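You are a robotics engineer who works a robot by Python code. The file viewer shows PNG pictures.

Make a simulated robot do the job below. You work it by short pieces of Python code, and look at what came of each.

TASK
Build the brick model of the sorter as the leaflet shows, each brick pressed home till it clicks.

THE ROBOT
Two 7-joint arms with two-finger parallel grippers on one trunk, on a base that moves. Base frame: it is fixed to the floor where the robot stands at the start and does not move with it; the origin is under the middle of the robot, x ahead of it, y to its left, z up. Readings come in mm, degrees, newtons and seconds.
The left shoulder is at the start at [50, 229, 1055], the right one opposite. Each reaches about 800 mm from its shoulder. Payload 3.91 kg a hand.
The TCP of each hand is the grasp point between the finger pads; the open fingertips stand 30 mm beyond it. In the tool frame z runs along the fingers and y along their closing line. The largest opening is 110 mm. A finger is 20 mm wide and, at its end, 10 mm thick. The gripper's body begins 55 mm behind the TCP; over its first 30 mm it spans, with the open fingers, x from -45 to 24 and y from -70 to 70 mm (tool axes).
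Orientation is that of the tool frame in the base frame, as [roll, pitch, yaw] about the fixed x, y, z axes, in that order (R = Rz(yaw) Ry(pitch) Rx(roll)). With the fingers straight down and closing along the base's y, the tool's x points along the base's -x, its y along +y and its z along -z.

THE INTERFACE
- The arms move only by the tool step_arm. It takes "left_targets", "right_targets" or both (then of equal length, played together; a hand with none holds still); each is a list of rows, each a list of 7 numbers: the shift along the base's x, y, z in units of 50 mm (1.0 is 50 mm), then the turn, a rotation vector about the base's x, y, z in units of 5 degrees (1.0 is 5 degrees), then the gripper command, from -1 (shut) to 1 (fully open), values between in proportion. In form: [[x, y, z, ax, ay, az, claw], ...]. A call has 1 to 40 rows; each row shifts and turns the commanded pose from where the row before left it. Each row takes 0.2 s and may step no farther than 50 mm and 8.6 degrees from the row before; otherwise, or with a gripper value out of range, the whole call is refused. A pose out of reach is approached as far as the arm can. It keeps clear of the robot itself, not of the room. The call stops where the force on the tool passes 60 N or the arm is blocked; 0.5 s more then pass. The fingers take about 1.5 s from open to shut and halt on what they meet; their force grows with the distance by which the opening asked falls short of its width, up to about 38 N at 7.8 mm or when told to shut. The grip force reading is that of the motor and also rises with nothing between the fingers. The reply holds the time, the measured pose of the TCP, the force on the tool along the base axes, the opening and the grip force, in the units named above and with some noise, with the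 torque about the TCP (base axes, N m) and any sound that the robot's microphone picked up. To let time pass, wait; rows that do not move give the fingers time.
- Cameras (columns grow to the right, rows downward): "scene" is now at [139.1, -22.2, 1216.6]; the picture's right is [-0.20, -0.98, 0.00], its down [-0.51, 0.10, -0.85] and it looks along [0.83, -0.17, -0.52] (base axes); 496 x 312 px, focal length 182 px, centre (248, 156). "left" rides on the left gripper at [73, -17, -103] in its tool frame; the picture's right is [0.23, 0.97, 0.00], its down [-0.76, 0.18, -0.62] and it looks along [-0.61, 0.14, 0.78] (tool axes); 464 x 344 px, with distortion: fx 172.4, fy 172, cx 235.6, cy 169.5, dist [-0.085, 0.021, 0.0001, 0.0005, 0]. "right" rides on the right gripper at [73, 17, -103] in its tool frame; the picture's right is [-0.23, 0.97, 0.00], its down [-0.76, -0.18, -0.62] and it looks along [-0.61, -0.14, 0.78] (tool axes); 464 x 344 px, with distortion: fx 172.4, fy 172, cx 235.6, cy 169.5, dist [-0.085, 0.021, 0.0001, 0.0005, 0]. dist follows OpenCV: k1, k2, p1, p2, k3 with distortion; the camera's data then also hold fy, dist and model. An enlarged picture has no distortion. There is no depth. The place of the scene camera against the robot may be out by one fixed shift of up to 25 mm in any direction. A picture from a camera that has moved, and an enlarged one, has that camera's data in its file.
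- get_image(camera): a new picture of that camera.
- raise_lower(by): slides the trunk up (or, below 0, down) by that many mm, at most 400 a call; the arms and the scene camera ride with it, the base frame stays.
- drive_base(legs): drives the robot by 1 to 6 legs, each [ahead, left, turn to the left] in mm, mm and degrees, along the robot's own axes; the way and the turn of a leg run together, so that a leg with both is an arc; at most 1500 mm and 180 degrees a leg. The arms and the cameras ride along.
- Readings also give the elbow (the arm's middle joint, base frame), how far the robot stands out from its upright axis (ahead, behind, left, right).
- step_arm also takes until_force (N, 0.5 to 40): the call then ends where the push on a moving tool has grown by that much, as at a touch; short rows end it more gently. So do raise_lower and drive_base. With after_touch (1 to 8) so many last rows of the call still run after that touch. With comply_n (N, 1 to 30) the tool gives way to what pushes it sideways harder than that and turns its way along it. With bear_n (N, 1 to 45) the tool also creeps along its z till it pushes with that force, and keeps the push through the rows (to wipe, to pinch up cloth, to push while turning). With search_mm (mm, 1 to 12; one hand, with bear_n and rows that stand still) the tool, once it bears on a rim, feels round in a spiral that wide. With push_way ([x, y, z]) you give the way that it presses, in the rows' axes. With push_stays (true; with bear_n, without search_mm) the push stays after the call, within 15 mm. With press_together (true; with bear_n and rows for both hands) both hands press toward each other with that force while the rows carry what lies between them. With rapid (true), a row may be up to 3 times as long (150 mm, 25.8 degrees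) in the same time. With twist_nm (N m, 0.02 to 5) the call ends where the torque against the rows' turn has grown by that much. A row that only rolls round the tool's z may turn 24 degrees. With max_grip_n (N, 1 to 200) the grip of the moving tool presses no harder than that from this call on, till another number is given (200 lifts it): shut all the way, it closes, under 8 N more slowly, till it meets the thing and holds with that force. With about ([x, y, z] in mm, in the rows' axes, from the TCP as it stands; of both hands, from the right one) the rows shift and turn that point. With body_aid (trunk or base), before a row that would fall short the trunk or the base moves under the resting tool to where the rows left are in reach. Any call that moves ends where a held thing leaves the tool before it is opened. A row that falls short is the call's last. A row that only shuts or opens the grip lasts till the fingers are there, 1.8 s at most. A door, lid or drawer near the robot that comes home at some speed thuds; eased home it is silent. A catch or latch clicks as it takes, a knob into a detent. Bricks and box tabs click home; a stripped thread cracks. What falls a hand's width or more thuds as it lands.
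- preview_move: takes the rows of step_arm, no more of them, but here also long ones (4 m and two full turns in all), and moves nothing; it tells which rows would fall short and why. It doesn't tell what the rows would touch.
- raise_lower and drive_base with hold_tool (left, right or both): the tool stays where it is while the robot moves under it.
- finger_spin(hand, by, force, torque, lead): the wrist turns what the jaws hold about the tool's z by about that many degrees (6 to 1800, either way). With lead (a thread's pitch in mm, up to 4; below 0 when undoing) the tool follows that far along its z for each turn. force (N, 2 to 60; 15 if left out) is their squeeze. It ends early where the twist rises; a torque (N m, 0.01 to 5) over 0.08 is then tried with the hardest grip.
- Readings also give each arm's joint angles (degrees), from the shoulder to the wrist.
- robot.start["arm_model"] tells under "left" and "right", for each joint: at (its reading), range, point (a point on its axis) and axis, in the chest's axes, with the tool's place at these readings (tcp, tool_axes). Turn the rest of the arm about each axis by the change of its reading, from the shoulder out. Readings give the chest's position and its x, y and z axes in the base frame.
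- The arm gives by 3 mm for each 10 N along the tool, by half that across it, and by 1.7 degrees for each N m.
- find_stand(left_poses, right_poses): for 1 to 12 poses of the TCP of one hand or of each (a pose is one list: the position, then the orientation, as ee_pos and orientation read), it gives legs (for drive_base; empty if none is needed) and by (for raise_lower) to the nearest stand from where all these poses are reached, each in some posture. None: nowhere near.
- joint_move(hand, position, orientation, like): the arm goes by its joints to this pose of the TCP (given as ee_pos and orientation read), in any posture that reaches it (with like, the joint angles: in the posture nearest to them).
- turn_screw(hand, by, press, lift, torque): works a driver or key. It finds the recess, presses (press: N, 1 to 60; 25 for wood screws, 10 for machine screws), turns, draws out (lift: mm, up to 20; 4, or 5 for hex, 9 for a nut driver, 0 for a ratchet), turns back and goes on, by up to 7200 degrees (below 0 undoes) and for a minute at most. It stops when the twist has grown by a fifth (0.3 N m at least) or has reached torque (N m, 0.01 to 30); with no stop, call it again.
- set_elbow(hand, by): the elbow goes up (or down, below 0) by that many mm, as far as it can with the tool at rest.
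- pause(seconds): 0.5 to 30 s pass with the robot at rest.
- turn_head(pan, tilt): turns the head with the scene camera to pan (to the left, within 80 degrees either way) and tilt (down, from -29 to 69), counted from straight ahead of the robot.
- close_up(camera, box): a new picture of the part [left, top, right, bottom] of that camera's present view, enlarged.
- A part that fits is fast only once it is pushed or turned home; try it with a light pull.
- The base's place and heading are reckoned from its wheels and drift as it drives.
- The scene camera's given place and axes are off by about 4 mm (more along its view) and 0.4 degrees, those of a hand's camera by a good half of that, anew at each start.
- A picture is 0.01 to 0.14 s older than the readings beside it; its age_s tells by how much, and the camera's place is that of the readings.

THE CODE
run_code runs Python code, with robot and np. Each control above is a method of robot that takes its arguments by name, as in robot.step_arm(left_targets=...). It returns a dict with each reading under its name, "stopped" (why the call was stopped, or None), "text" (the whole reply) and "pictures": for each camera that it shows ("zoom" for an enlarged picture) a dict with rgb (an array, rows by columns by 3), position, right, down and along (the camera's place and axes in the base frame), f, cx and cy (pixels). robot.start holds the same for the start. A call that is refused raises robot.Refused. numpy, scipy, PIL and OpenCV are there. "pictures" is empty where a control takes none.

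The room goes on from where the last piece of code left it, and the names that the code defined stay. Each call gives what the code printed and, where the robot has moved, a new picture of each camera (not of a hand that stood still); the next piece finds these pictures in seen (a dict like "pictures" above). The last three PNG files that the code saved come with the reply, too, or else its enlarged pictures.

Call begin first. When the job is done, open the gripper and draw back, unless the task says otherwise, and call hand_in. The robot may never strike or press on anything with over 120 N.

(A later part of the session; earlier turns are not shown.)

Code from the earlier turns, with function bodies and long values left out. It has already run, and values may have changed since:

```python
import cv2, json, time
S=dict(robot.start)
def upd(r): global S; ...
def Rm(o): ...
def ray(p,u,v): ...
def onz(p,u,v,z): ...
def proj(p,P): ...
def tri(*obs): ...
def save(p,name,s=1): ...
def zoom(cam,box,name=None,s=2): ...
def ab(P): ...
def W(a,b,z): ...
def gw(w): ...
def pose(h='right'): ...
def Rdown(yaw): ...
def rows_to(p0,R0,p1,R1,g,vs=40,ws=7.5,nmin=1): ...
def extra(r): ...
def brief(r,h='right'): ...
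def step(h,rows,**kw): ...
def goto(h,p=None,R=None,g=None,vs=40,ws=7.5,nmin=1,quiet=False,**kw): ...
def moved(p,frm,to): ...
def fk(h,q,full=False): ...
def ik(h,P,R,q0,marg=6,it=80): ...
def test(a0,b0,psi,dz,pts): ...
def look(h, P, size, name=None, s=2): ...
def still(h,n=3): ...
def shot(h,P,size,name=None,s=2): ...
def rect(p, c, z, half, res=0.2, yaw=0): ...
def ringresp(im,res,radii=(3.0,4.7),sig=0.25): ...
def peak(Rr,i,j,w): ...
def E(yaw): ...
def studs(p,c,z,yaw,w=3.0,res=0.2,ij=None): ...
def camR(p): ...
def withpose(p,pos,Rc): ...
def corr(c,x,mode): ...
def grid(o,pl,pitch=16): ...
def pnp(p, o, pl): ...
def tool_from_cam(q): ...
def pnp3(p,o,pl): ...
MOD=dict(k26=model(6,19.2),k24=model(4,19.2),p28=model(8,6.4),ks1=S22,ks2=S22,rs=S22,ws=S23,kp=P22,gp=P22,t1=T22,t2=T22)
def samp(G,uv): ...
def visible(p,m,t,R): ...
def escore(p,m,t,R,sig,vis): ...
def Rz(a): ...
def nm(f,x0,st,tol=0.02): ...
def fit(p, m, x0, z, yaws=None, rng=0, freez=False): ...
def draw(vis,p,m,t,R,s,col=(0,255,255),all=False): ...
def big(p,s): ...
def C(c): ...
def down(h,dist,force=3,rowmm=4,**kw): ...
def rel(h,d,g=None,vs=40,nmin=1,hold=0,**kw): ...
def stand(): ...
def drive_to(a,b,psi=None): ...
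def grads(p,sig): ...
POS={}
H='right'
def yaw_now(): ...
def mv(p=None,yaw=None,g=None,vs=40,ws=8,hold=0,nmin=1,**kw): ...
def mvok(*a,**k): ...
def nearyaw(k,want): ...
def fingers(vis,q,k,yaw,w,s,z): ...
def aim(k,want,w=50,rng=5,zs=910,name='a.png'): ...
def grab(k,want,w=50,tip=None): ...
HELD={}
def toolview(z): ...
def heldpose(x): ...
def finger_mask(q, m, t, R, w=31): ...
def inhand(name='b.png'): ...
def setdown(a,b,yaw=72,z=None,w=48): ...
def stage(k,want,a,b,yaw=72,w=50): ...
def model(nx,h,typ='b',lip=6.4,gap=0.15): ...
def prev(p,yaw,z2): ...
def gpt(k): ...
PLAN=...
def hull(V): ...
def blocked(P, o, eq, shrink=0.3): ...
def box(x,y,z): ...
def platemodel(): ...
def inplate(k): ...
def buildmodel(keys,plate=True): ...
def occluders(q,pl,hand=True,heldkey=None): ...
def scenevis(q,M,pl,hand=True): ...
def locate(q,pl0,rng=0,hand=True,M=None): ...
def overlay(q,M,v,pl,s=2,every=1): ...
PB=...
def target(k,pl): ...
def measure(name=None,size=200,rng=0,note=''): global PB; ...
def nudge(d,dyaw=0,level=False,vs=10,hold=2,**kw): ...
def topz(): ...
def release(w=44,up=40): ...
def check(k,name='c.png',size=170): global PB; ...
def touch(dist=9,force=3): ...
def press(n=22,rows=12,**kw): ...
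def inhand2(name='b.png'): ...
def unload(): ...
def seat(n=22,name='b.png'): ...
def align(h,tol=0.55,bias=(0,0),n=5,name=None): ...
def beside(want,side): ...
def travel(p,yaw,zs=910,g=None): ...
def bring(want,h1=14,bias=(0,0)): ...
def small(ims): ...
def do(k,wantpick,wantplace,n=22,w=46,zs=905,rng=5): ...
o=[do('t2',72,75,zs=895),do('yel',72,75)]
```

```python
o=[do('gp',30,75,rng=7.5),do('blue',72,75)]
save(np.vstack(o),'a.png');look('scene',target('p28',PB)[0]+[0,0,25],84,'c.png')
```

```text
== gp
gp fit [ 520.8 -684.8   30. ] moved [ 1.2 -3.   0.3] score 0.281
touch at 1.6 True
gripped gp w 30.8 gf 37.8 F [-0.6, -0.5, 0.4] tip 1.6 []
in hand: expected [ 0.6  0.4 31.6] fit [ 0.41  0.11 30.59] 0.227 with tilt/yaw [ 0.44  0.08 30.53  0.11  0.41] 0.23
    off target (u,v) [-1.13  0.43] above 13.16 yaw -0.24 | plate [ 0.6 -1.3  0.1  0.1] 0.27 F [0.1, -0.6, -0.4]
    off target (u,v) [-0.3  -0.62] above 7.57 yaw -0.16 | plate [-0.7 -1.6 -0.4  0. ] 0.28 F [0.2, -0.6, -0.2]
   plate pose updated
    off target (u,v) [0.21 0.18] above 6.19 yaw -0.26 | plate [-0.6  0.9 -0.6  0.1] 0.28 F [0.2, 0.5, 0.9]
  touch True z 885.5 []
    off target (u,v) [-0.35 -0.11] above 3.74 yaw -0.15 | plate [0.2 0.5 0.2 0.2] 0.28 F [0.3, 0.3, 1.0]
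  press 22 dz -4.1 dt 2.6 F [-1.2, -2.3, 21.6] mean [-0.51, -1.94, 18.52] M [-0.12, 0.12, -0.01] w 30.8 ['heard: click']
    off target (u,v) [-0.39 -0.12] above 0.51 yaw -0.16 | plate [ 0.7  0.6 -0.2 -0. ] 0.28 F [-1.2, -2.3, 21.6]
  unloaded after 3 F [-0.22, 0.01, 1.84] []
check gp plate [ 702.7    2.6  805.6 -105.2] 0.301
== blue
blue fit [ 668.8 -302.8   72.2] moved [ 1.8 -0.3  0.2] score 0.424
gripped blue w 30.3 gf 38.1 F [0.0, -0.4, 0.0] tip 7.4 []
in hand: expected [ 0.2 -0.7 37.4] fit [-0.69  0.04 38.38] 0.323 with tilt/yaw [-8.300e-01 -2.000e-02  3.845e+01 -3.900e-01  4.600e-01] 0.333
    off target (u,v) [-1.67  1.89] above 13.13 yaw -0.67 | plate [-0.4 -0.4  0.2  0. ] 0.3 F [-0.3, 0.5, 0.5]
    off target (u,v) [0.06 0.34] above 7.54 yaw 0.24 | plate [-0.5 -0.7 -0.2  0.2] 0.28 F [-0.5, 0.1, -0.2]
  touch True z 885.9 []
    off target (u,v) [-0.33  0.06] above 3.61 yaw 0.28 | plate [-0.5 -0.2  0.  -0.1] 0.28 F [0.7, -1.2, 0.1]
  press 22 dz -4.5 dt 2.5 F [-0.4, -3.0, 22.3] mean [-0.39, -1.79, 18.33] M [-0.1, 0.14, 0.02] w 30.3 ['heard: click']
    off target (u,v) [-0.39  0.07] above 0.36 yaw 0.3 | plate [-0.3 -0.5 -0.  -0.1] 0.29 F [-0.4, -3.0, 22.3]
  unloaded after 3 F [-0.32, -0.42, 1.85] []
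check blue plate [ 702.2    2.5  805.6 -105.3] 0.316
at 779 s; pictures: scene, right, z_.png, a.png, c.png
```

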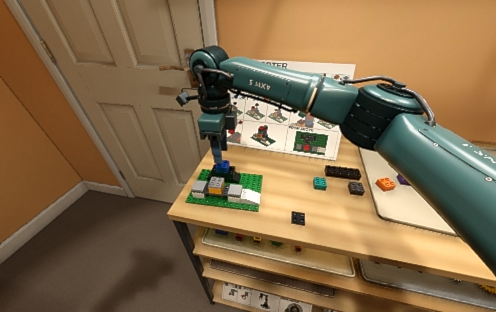

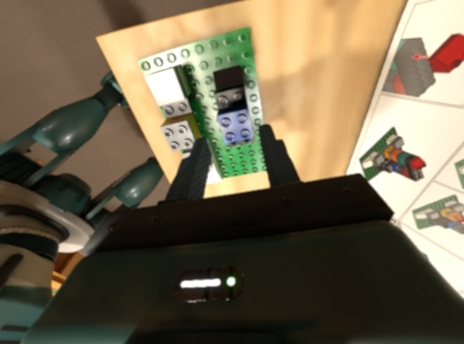

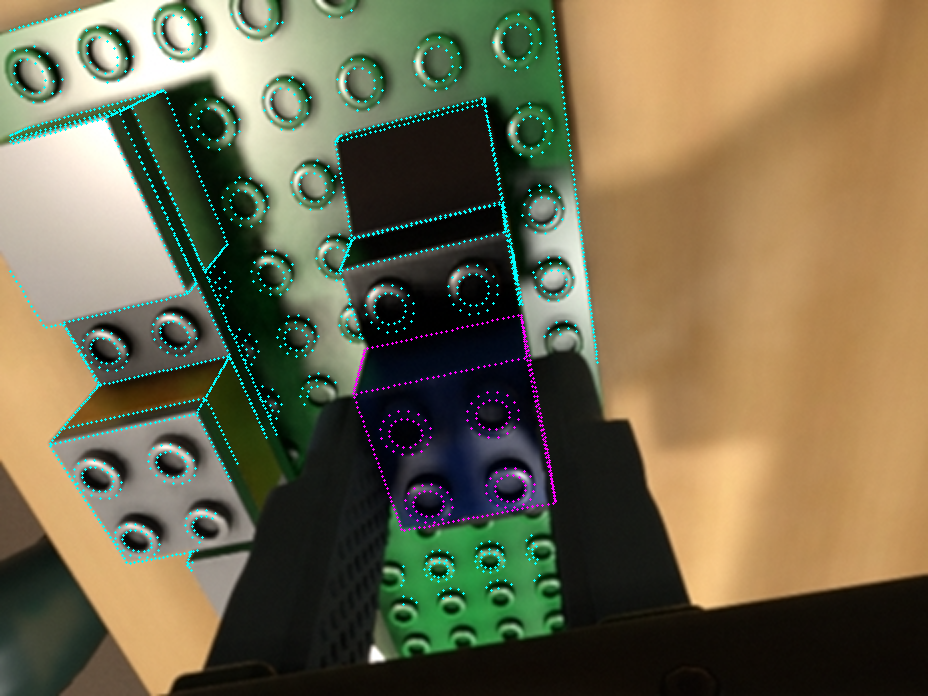

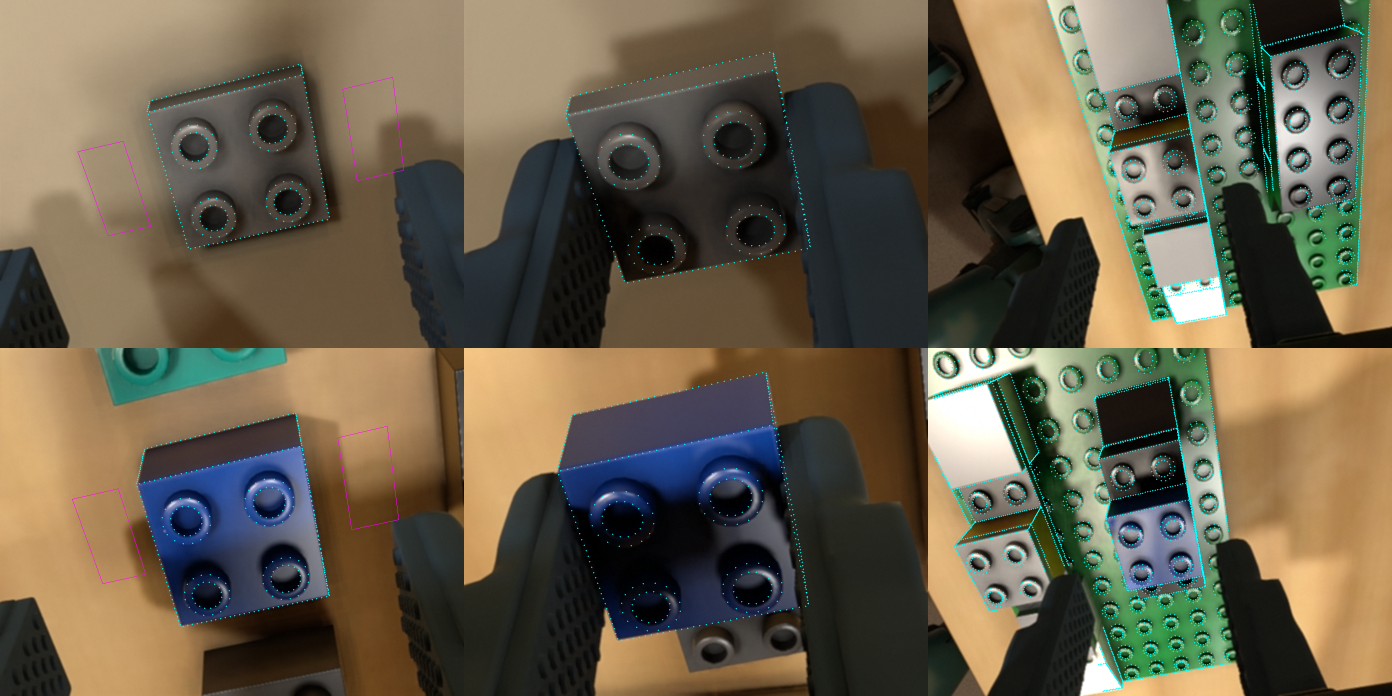

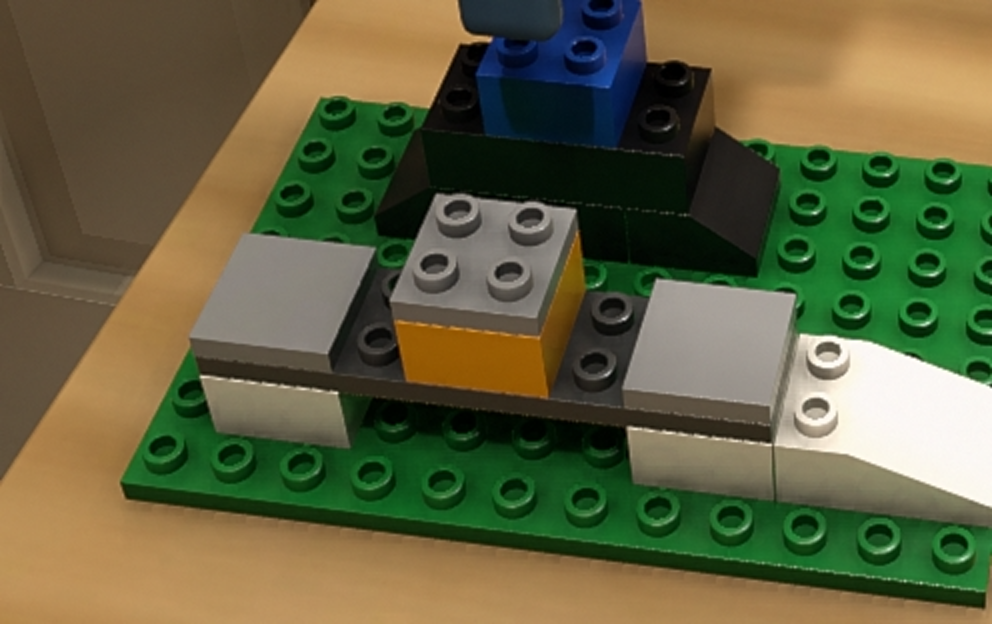

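```python
q,vis=aim('orange',96,44,name='a.png',zs=905,rng=7.5)
```

```text
orange fit [ 655.6 -436.5    5.8] moved [ 0.4 -0.  -0.4] score 0.38
at 784 s; pictures: scene, right, a.png
```

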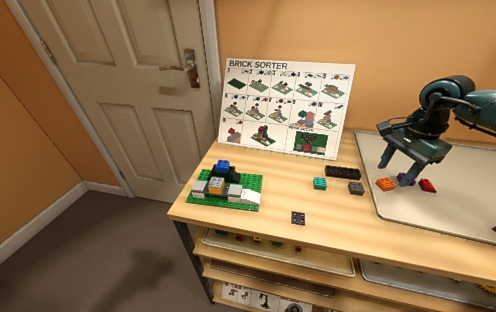

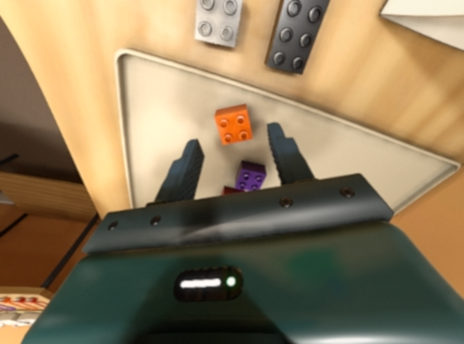

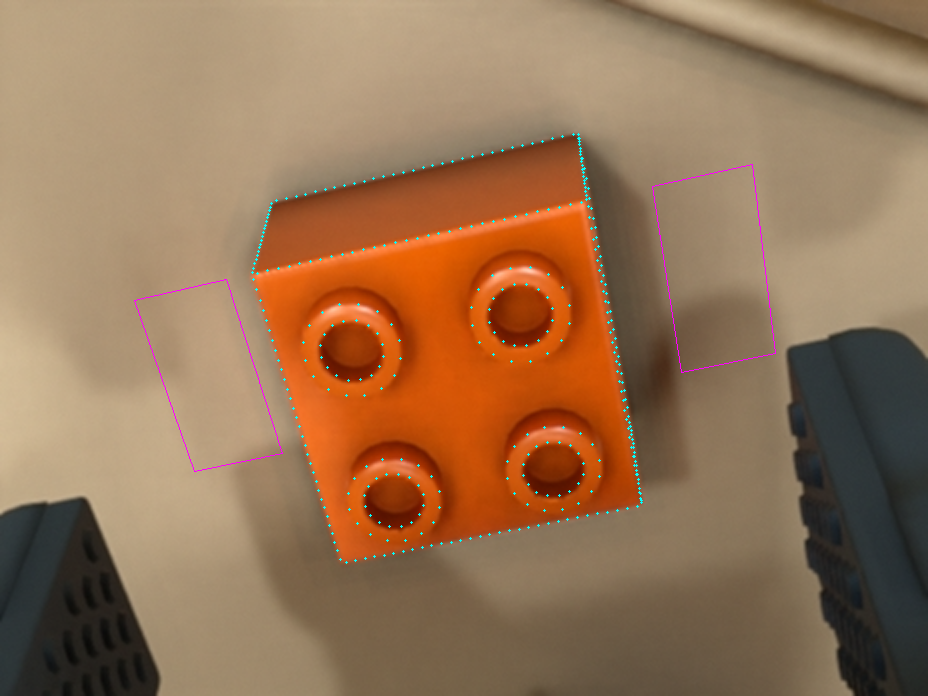

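```python
grab('orange',96,44);im=inhand2(None);bring(75);align(6.5,name='z_.png');seat(22,'z_.png');release();ck=check('orange',None)
o=[small([vis,im,ck]),do('dg',72,75)]
save(np.vstack(o),'a.png');look('scene',target('p28',PB)[0]+[0,0,35],95,'c.png')
```

```text
gripped orange w 30.7 gf 37.9 F [-0.5, 0.8, -0.4] tip 5.8 []
in hand: expected [-1.1  1.2 35.8] fit [-0.87 -0.   35.35] 0.32 with tilt/yaw [-1.08 -0.15 35.83  1.06  0.5 ] 0.331
    off target (u,v) [-1.86 -0.4 ] above 13.34 yaw -0.15 | plate [ 0.2 -0.7 -0.3  0.2] 0.25 F [-0.3, 0.0, 0.1]
    off target (u,v) [-0.44 -0.57] above 7.72 yaw -0.13 | plate [ 0.7 -0.4  0.1  0.2] 0.25 F [-0.3, -0.3, 0.1]
    off target (u,v) [ 0.56 -0.35] above 6.45 yaw -0.13 | plate [ 0.4 -0.8 -0.6  0.1] 0.25 F [-0.4, 0.7, 0.9]
    off target (u,v) [0.51 0.77] above 6.37 yaw -0.16 | plate [ 1.1  0.  -0.   0.3] 0.25 F [0.0, 1.2, -0.6]
    off target (u,v) [-0.46 -0.57] above 6.47 yaw -0.12 | plate [ 1.3 -0.6  0.   0.2] 0.25 F [0.1, -1.0, -0.1]
    off target (u,v) [-0.36 -0.45] above 6.39 yaw -0.15 | plate [ 1.3 -0.6  0.   0.2] 0.25 F [-0.2, -0.2, 0.0]
  touch True z 895.8 []
    off target (u,v) [-0.25 -0.23] above 3.52 yaw -0.14 | plate [ 0.4 -0.4  0.1  0.2] 0.26 F [-0.9, 0.1, 0.0]
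  press 22 dz -3.6 dt 2.6 F [-0.2, -1.7, 21.0] mean [-0.73, -1.79, 18.56] M [-0.15, 0.21, 0.02] w 30.7 ['heard: click']
    off target (u,v) [-0.34 -0.25] above 0.23 yaw -0.15 | plate [ 1.6 -0.  -0.   0.2] 0.25 F [-0.2, -1.7, 21.0]
   plate pose updated
  unloaded after 3 F [0.07, -0.33, 2.16] []
check orange plate [ 703.6    1.8  805.8 -105.3] 0.277
== dg
dg fit [ 653.3 -350.1   72.1] moved [1.8 0.6 0.1] score 0.335
gripped dg w 30.3 gf 37.8 F [0.2, -0.3, -0.1] tip 6.8 []
in hand: expected [ 0.2  0.9 36.8] fit [-2.500e-01  2.000e-02  3.914e+01] 0.344 with tilt/yaw [-2.700e-01  1.000e-02  3.915e+01 -7.000e-02  3.000e-02] 0.344
    off target (u,v) [1.06 1.37] above 14.68 yaw -0.09 | plate [ 0.5  0.9 -0.3 -0. ] 0.29 F [-0.6, 0.3, -0.4]
    off target (u,v) [-0.09  0.3 ] above 7.4 yaw -0.12 | plate [-0.5  0.1 -0.6  0.1] 0.31 F [0.3, -0.3, 0.6]
  touch True z 904.7 []
    off target (u,v) [0.73 0.37] above 4.26 yaw -0.11 | plate [-0.3  0.3 -0.4 -0.1] 0.31 F [0.6, -0.9, -0.8]
  press 22 dz -1.9 dt 2.5 F [1.2, 0.3, 21.5] mean [0.69, -0.38, 18.13] M [-0.19, 0.13, -0.02] w 30.3 ['heard: click']
    off target (u,v) [-0.26  0.2 ] above 0.37 yaw 0.05 | plate [-0.7  0.1  0.3 -0.3] 0.32 F [1.2, 0.3, 21.5]
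  unloaded after 3 F [0.03, -0.8, 1.9] []
check dg plate [ 703.3    1.7  805.8 -105.4] 0.304
at 833 s; pictures: scene, right, z_.png, a.png, c.png
```

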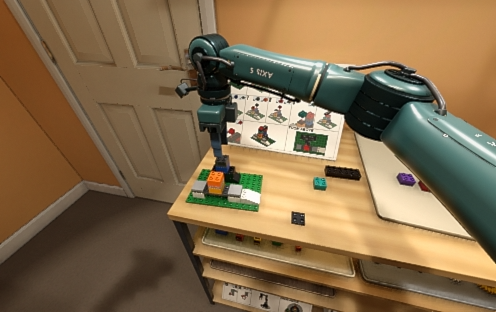

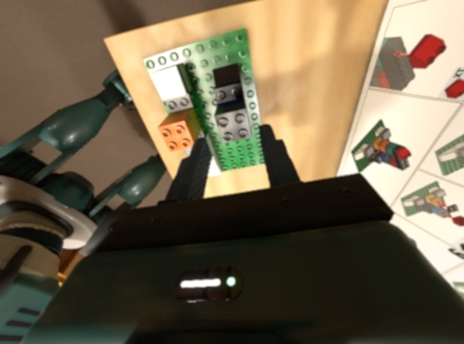

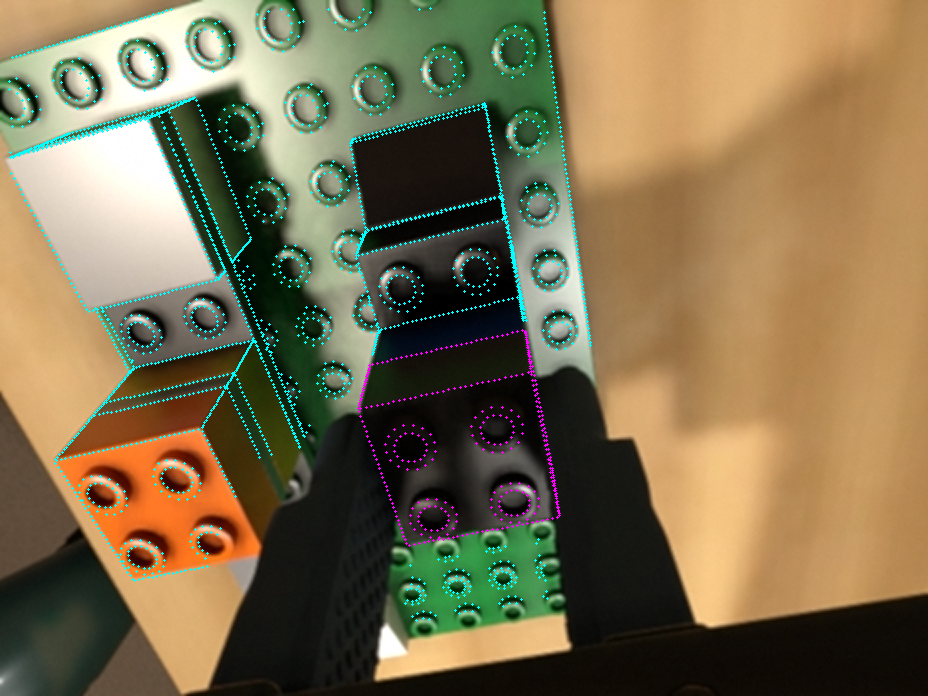

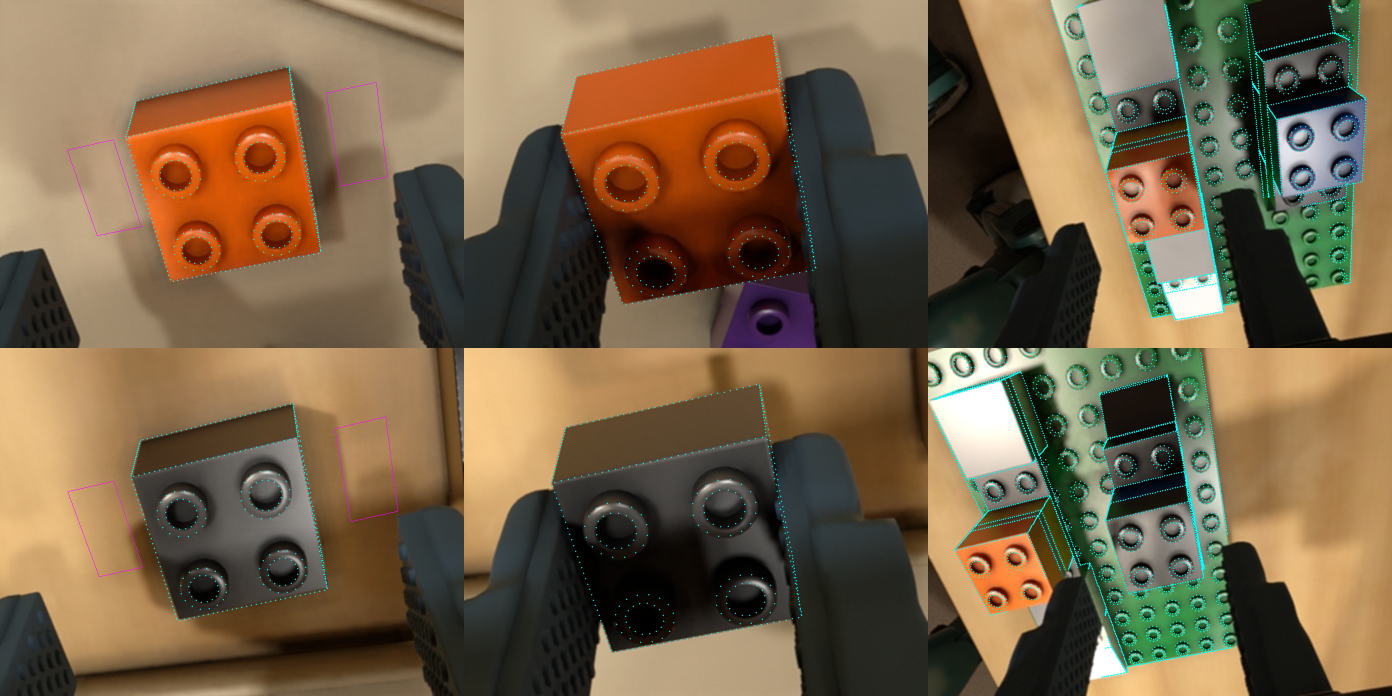

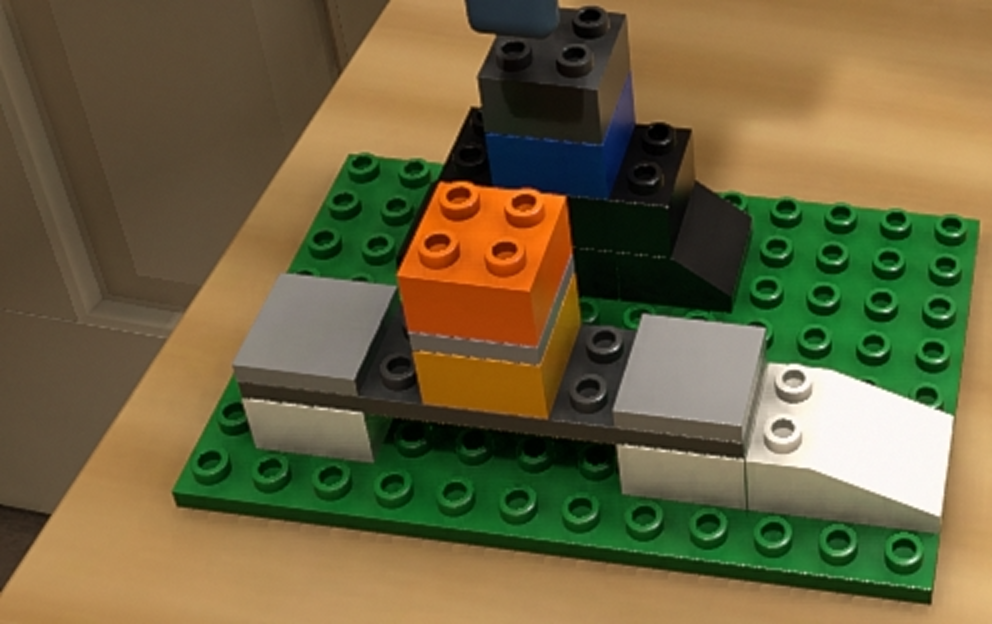

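```python
POS['kp'][:2]+=[1.5,0]
o=[do('kp',72,75,zs=900)]
save(np.vstack(o),'b.png')
q,vis=aim('red',5,46,name='a.png',zs=905,rng=10)
look('scene',target('p28',PB)[0]+[0,0,35],95,'c.png')
```

```text
== kp
kp fit [ 586.5 -164.9   71.6] moved [-0.7 -0.5 -0.4] score 0.288
touch at 0.2 True
gripped kp w 30.8 gf 38.0 F [0.7, -0.4, 0.9] tip 1.5 []
in hand: expected [ 0.6  2.3 31.5] fit [ 0.04  0.08 32.59] 0.326 with tilt/yaw [-0.13 -0.   32.86 -0.13  0.36] 0.329
    off target (u,v) [ 1.44 -1.3 ] above 12.2 yaw 0.01 | plate [ 0.   0.9  0.1 -0. ] 0.25 F [0.7, -0.5, -0.4]
    off target (u,v) [-0.47 -0.28] above 6.56 yaw 0.01 | plate [-0.5  0.2  0.7  0. ] 0.25 F [0.8, 0.3, -0.1]
  touch True z 912.7 []
    off target (u,v) [-0.36 -1.07] above 4.38 yaw 0.0 | plate [-0.2 -0.9  0.8  0.1] 0.24 F [0.1, -1.3, 0.1]
  press 22 dz -5.2 dt 2.7 F [0.3, -1.7, 21.9] mean [0.26, -1.88, 18.38] M [-0.15, 0.2, 0.02] w 30.8 ['heard: click']
    off target (u,v) [-0.28 -0.32] above 0.14 yaw -0.03 | plate [-0.9  0.6 -0.2  0.1] 0.24 F [0.3, -1.7, 21.9]
  unloaded after 3 F [0.28, -0.33, 1.85] []
check kp plate [ 703.3    2.2  805.2 -105.3] 0.274
red fit [ 495.9 -605.     5.3] moved [2.9 1.  0.3] score 0.323
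at 866 s; pictures: scene, right, b.png, a.png, c.png
```

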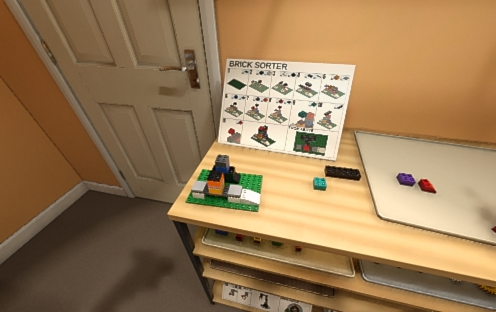

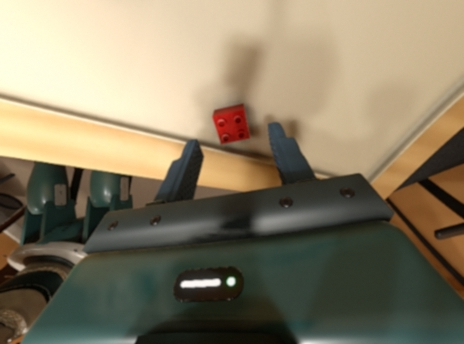

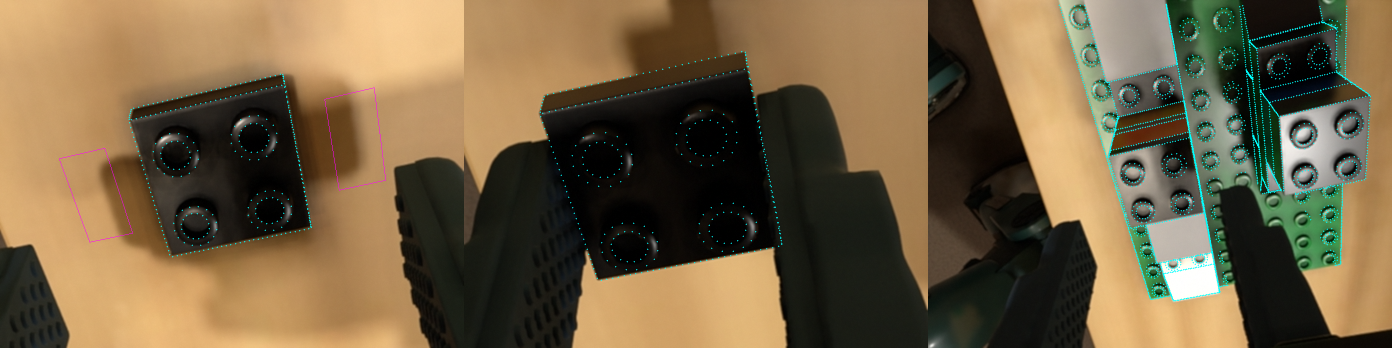

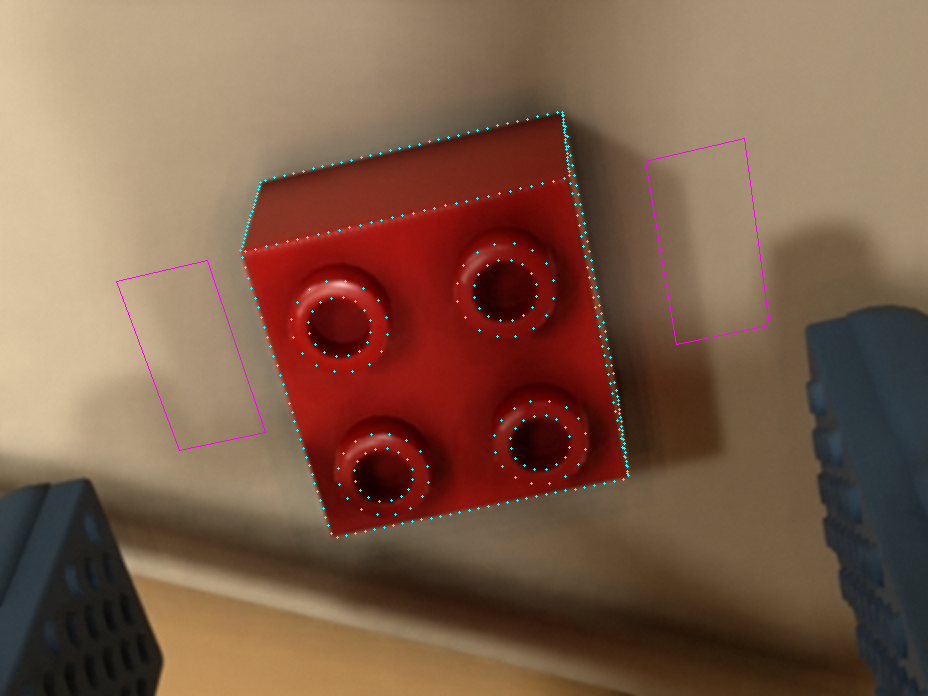

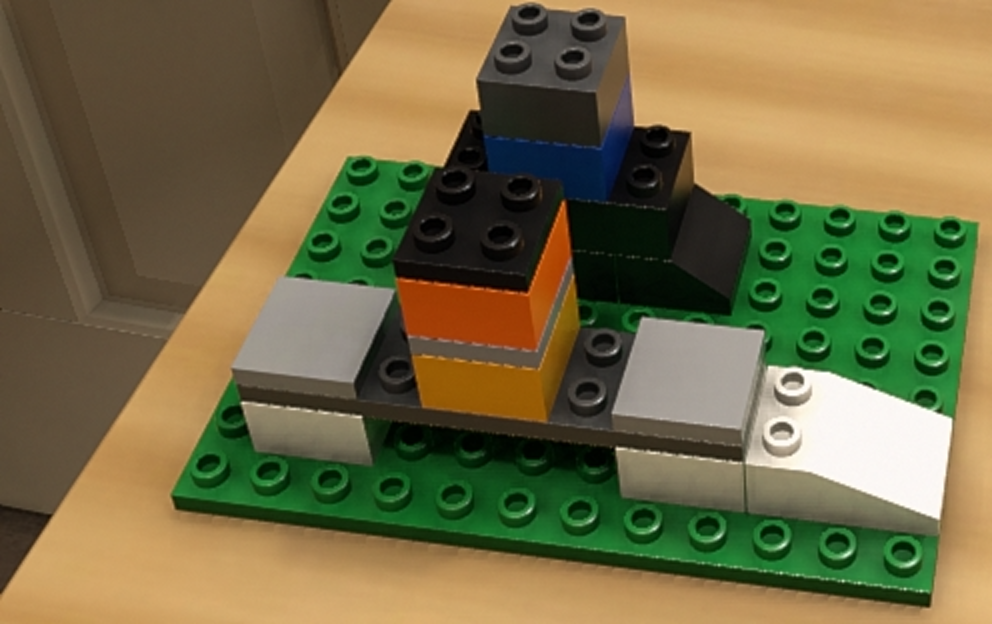

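```python
grab('red',5,46);im=inhand2(None);mvok(W(720,-200,910),50);bring(75);align(6.5,name='z_.png');seat(22,'z_.png');release();ck=check('red',None)
o=[small([vis,im,ck]),do('teal',72,75)]
save(np.vstack(o),'a.png');look('scene',target('p28',PB)[0]+[0,0,45],105,'c.png')
```

```text
gripped red w 30.4 gf 37.6 F [0.6, -0.2, -0.5] tip 6.4 []
in hand: expected [-0.8  1.8 36.4] fit [-1.83 -0.11 37.48] 0.329 with tilt/yaw [-1.6  -0.13 37.43  0.71  0.32] 0.342
    off target (u,v) [-1.59  3.32] above 14.09 yaw 0.06 | plate [-1.4 -0.  -0.5 -0. ] 0.3 F [0.1, 0.1, 0.4]
    off target (u,v) [0.51 0.46] above 6.47 yaw 0.07 | plate [-0.5  0.3 -0.2 -0. ] 0.31 F [-0.5, 1.3, -0.5]
    off target (u,v) [-0.48  0.2 ] above 6.46 yaw 0.1 | plate [-0.7 -0.2 -0.2 -0.1] 0.31 F [-0.4, 0.5, 0.4]
  touch True z 924.9 []
    off target (u,v) [-0.26 -0.79] above 5.58 yaw 0.06 | plate [-0.4  0.8 -0.5 -0.1] 0.33 F [0.2, -0.3, 0.7]
  press 22 dz -0.3 dt 2.5 F [0.0, -1.5, 21.6] mean [-0.05, -1.28, 19.41] M [-0.22, -0.05, 0.04] w 30.4 []
    off target (u,v) [-0.42 -0.6 ] above 5.29 yaw 0.12 | plate [-0.3  0.5 -0.3 -0.1] 0.32 F [0.0, -1.5, 21.6]
Traceback (most recent call last):
  File "code68", line 2, in <module>
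    grab('red',5,46);im=inhand2(None);mvok(W(720,-200,910),50);bring(75);align(6.5,name='z_.png');seat(22,'z_.png');release();ck=check('red',None)
                                                                                                  ~~~~^^^^^^^^^^^^^
  File "code54", line 12, in seat
    if 'click' not in r['text']: raise RuntimeError('no click')
                                 ^^^^^^^^^^^^^^^^^^^^^^^^^^^^^^
RuntimeError: no click
at 882 s; pictures: scene, right, z_.png
```

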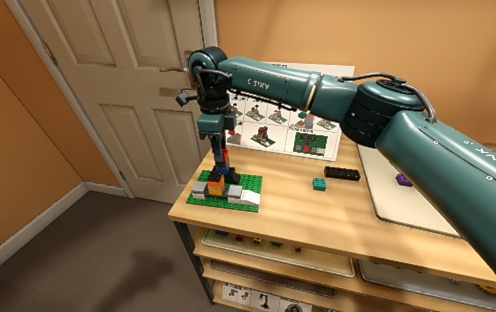

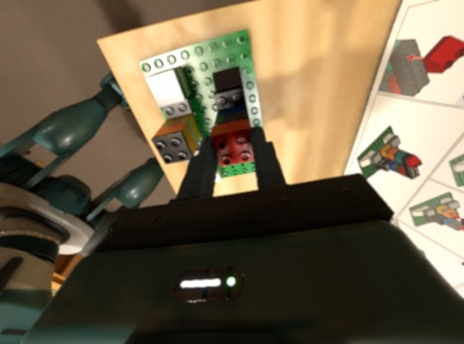

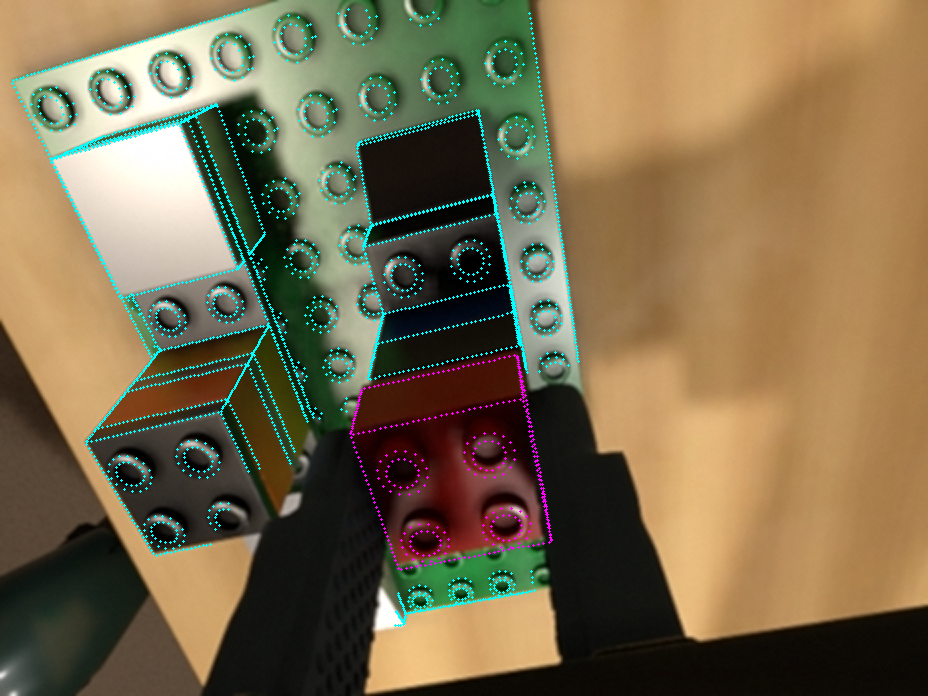

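```python
def seat2(n=22,bias=(0,0),name='z_.png',hmax=4.9):
    for i in range(6):
        touch();e,ey=measure()
        off=np.linalg.norm((e+Rz(PB[3])@np.r_[bias,0])[:2])
        if off<0.55 or (off<0.9 and -e[2]<hmax-0.6):
            r=press(n);measure(name)
            if 'click' in r['text']: unload();return True
            unload()
        print('  retry')
        rel(H,[0,0,3],hold=2);align(7,0.45,bias,n=4)
    raise RuntimeError('no click')
unload();rel(H,[0,0,3],hold=2);im=inhand2('a.png');align(7,0.45,(-0.25,0.25));seat2(22,(-0.25,0.25),'b.png')
release();ck=check('red','c.png')
```

```text
unloaded after 3 F [0.14, 0.17, 2.38] []
in hand: expected [-1.6 -0.1 37.1] fit [-1.6  -0.14 38.72] 0.284 with tilt/yaw [-1.46 -0.16 38.88  0.85  0.22] 0.292
    off target (u,v) [-0.1  -0.67] above 3.34 yaw 0.11 | plate [ 0.  -0.6  0.3 -0.1] 0.3 F [0.3, 0.5, -1.4]
    off target (u,v) [-0.25 -1.26] above 9.1 yaw 0.11 | plate [ 1.8 -0.3  0.3 -0. ] 0.33 F [-0.5, -0.2, 0.0]
   plate pose updated
    off target (u,v) [-0.51 -0.48] above 6.79 yaw 0.08 | plate [ 0.3 -0.5 -0.1 -0. ] 0.32 F [-0.4, 0.3, -0.7]
    off target (u,v) [-0.68  0.59] above 6.8 yaw 0.07 | plate [ 0.3 -1.  -0.3 -0. ] 0.29 F [-0.7, -0.7, 0.0]
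    off target (u,v) [0.41 0.64] above 7.74 yaw 0.04 | plate [-0.1 -0.4 -0.2 -0. ] 0.3 F [0.0, -0.2, -0.7]
    off target (u,v) [-0.41 -0.51] above 6.82 yaw 0.07 | plate [ 0.2 -0.5  0.3 -0.1] 0.31 F [-0.7, 0.3, -0.8]
  touch True z 925.3 []
    off target (u,v) [-0.49 -0.66] above 4.17 yaw 0.05 | plate [-0.3 -0.3  0.2 -0. ] 0.33 F [0.2, -0.5, -0.4]
  retry
    off target (u,v) [-1.2  -0.68] above 6.38 yaw 0.07 | plate [ 0.  -0.4  0.  -0.1] 0.33 F [0.4, -0.7, -0.7]
    off target (u,v) [-0.3   0.22] above 7.23 yaw 0.05 | plate [-0.3 -0.2  0.4 -0.1] 0.31 F [-0.1, 0.2, 0.1]
  touch True z 923.6 []
    off target (u,v) [-0.13  0.3 ] above 3.24 yaw 0.05 | plate [ 0.7 -0.4  0.4 -0. ] 0.3 F [1.4, 0.4, 0.0]
  press 22 dz -3.6 dt 2.6 F [1.2, -1.7, 21.0] mean [0.6, -1.28, 18.48] M [-0.18, 0.18, 0.03] w 30.4 ['heard: click']
    off target (u,v) [-0.15  0.23] above 0.05 yaw 0.05 | plate [-0.3 -1.2 -0.  -0.1] 0.31 F [1.2, -1.7, 21.0]
  unloaded after 3 F [0.59, 0.23, 1.8] []
check red plate [ 704.5    1.8  805.7 -105.3] 0.292
at 904 s; pictures: scene, right, a.png, b.png, c.png
```

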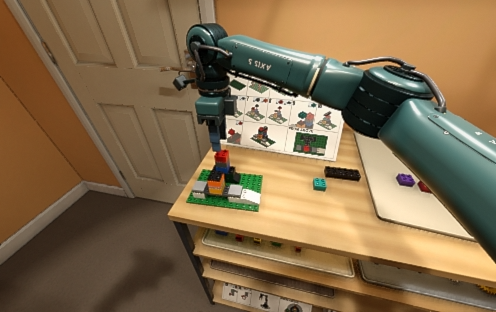

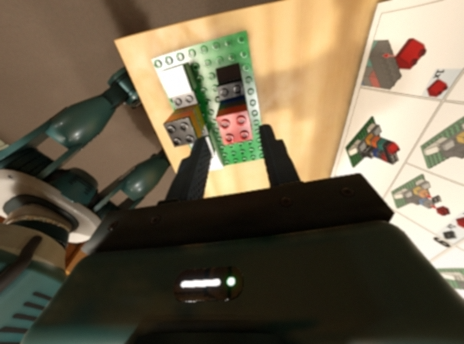

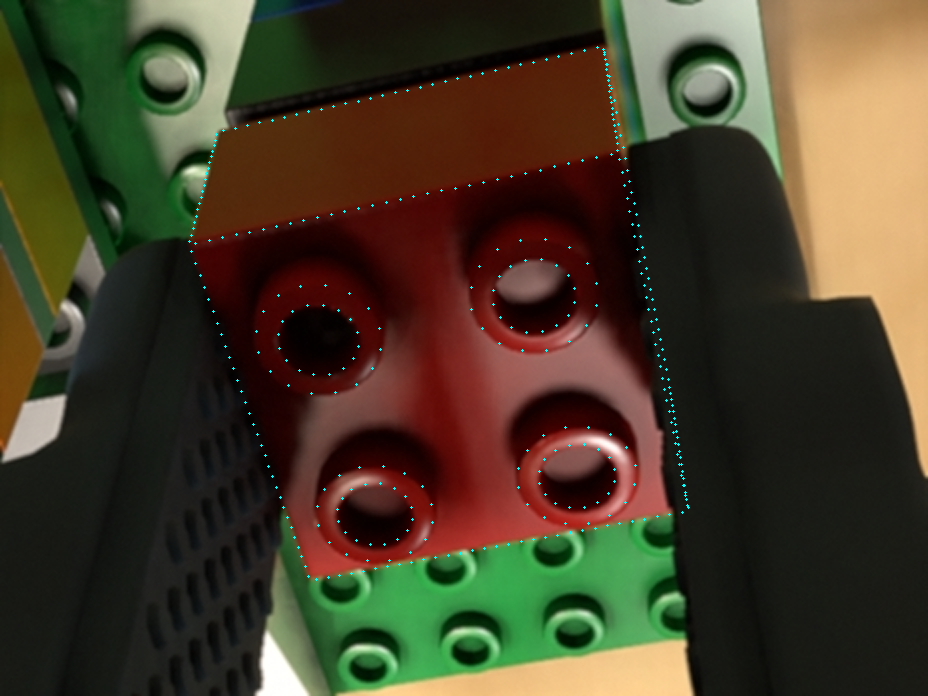

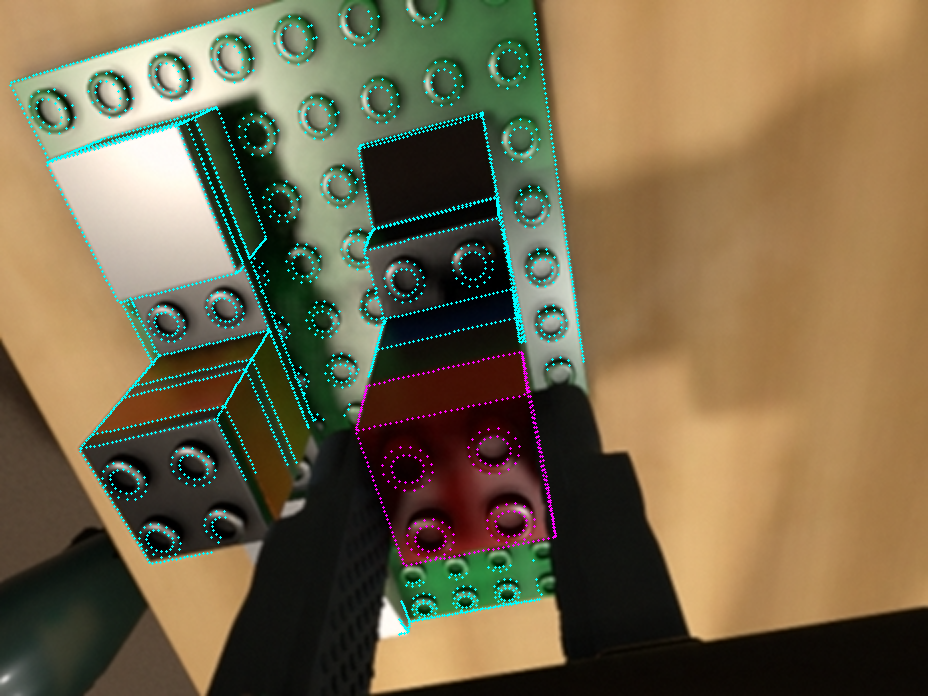

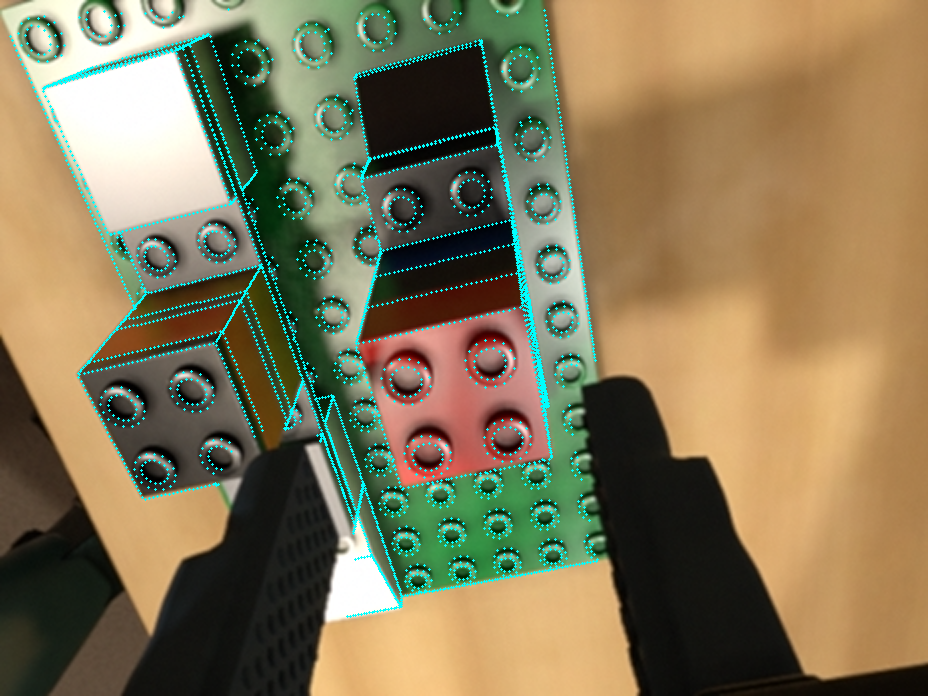

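```python
q,vis=aim('teal',72,46,name='z_.png',zs=905);grab('teal',72,46);im=inhand2(None)
bring(75);align(7,0.45,(-0.2,-0.3));seat2(22,(-0.2,-0.3),'z_.png');release();ck=check('teal',None)
save(small([vis,im,ck]),'a.png')
q,vis=aim('k26',72,46,name='b.png',zs=905)
look('scene',target('p28',PB)[0]+[0,0,45],105,'c.png')
```

```text
teal fit [ 682.3 -257.8   72.2] moved [1.4 1.4 0.2] score 0.372
gripped teal w 30.4 gf 37.6 F [0.4, 0.6, 0.2] tip 7.0 []
in hand: expected [-1.6  1.2 37. ] fit [-2.640e+00 -3.000e-02  3.794e+01] 0.33 with tilt/yaw [-2.66 -0.04 38.09  0.88  0.07] 0.332
    off target (u,v) [-0.6  -0.14] above 12.7 yaw -0.04 | plate [-0.4 -0.4  0.4  0.1] 0.25 F [-0.4, 0.0, 0.2]
    off target (u,v) [-0.93 -0.53] above 7.61 yaw 0.07 | plate [0.7 0.2 0.5 0.1] 0.25 F [0.2, -0.4, 0.3]
    off target (u,v) [ 0.12 -0.48] above 6.53 yaw 0.07 | plate [ 0.3 -0.4 -1.   0. ] 0.24 F [-0.1, -0.2, -0.4]
  touch True z 923.5 []
    off target (u,v) [-0.21 -0.45] above 3.26 yaw -0.12 | plate [-0.2 -0.2  0.5  0.1] 0.25 F [0.5, -0.5, 0.2]
  press 22 dz -4.0 dt 2.7 F [0.1, -2.2, 22.1] mean [-0.44, -1.42, 18.61] M [-0.14, 0.1, -0.05] w 30.4 ['heard: click']
    off target (u,v) [-0.21 -0.44] above -0.03 yaw -0.09 | plate [ 0.3 -1.  -0.1  0.2] 0.25 F [0.1, -2.2, 22.1]
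  unloaded after 3 F [0.41, 0.38, 2.04] []
check teal plate [ 705.6    1.7  805.7 -105.2] 0.267
k26 fit [ 717.7 -344.8   72.1] moved [ 2.  -0.2  0.1] score 0.282
at 934 s; pictures: scene, right, a.png, b.png, c.png
```

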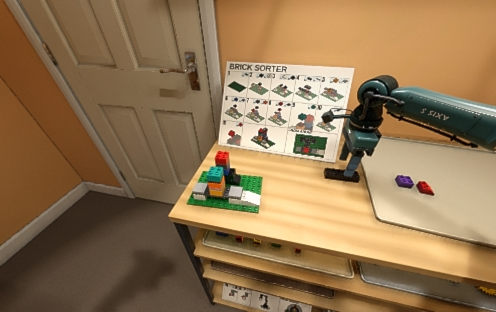

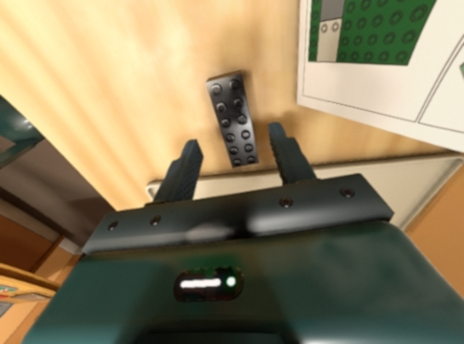

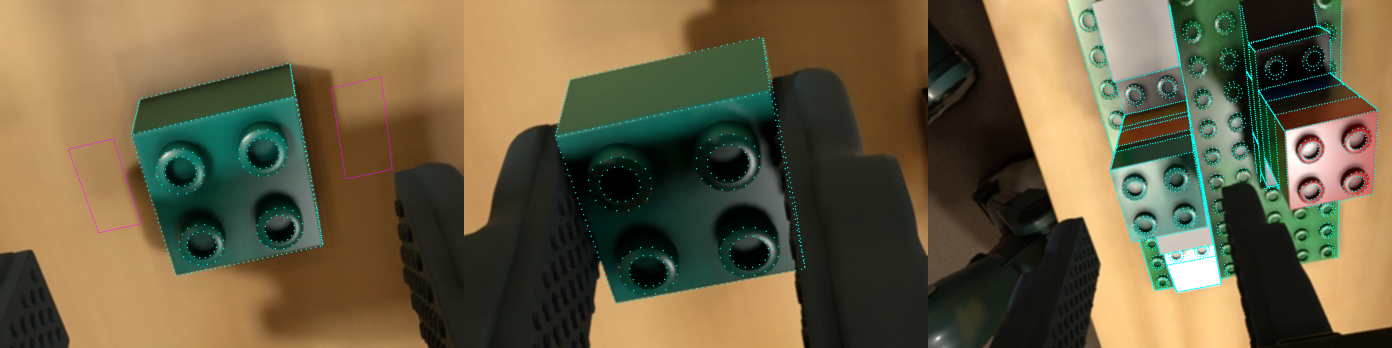

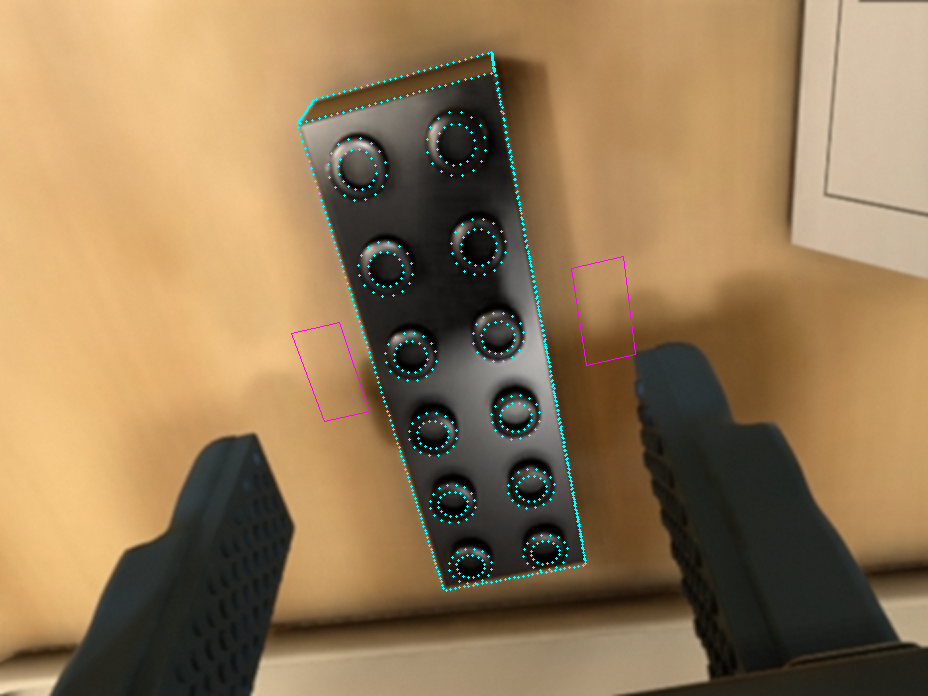

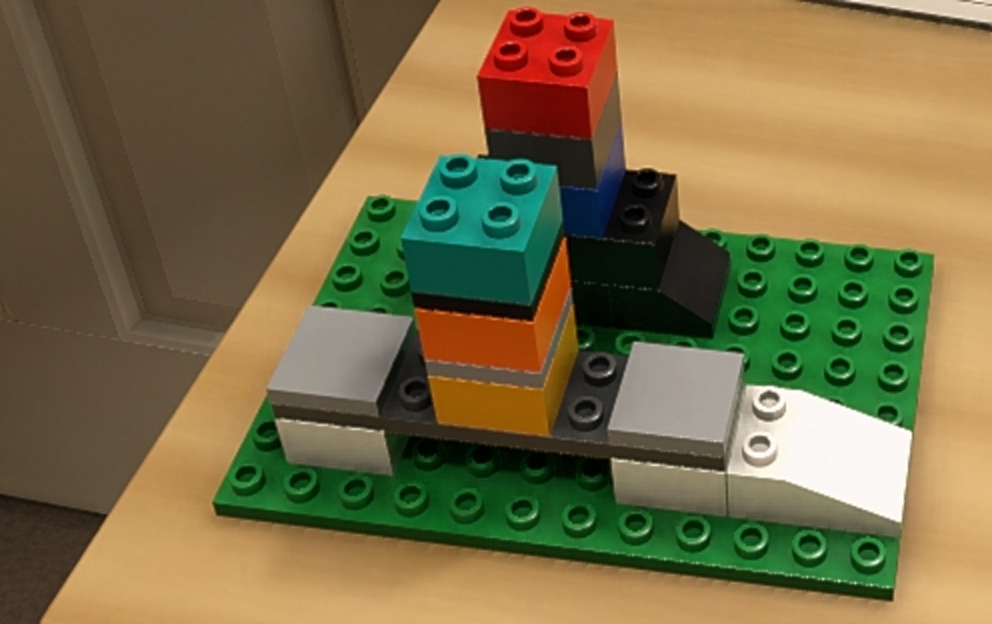

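```python
grab('k26',72,46);im=inhand2('a.png');mvok(W(740,-80,910),110)
bring(165);align(7,0.45,(0,0),name='b.png')
look('scene',target('k26',PB)[0],84,'c.png')
```

```text
gripped k26 w 30.1 gf 37.8 F [-0.9, 0.9, -0.2] tip 7.1 []
in hand: expected [-0.7  1.5 37.1] fit [-0.29  0.04 37.92] 0.296 with tilt/yaw [-0.37 -0.   37.99 -0.14  0.12] 0.297
    off target (u,v) [-0.25  0.48] above 14.72 yaw 0.39 | plate [ 0.1 -0.1 -0.6  0.1] 0.25 F [0.1, -0.2, -0.5]
    off target (u,v) [ 0.04 -0.02] above 6.94 yaw -0.24 | plate [-0.2  0.5 -0.7  0.1] 0.27 F [0.7, -0.3, -0.8]
at 947 s; pictures: scene, right, a.png, b.png, c.png
```

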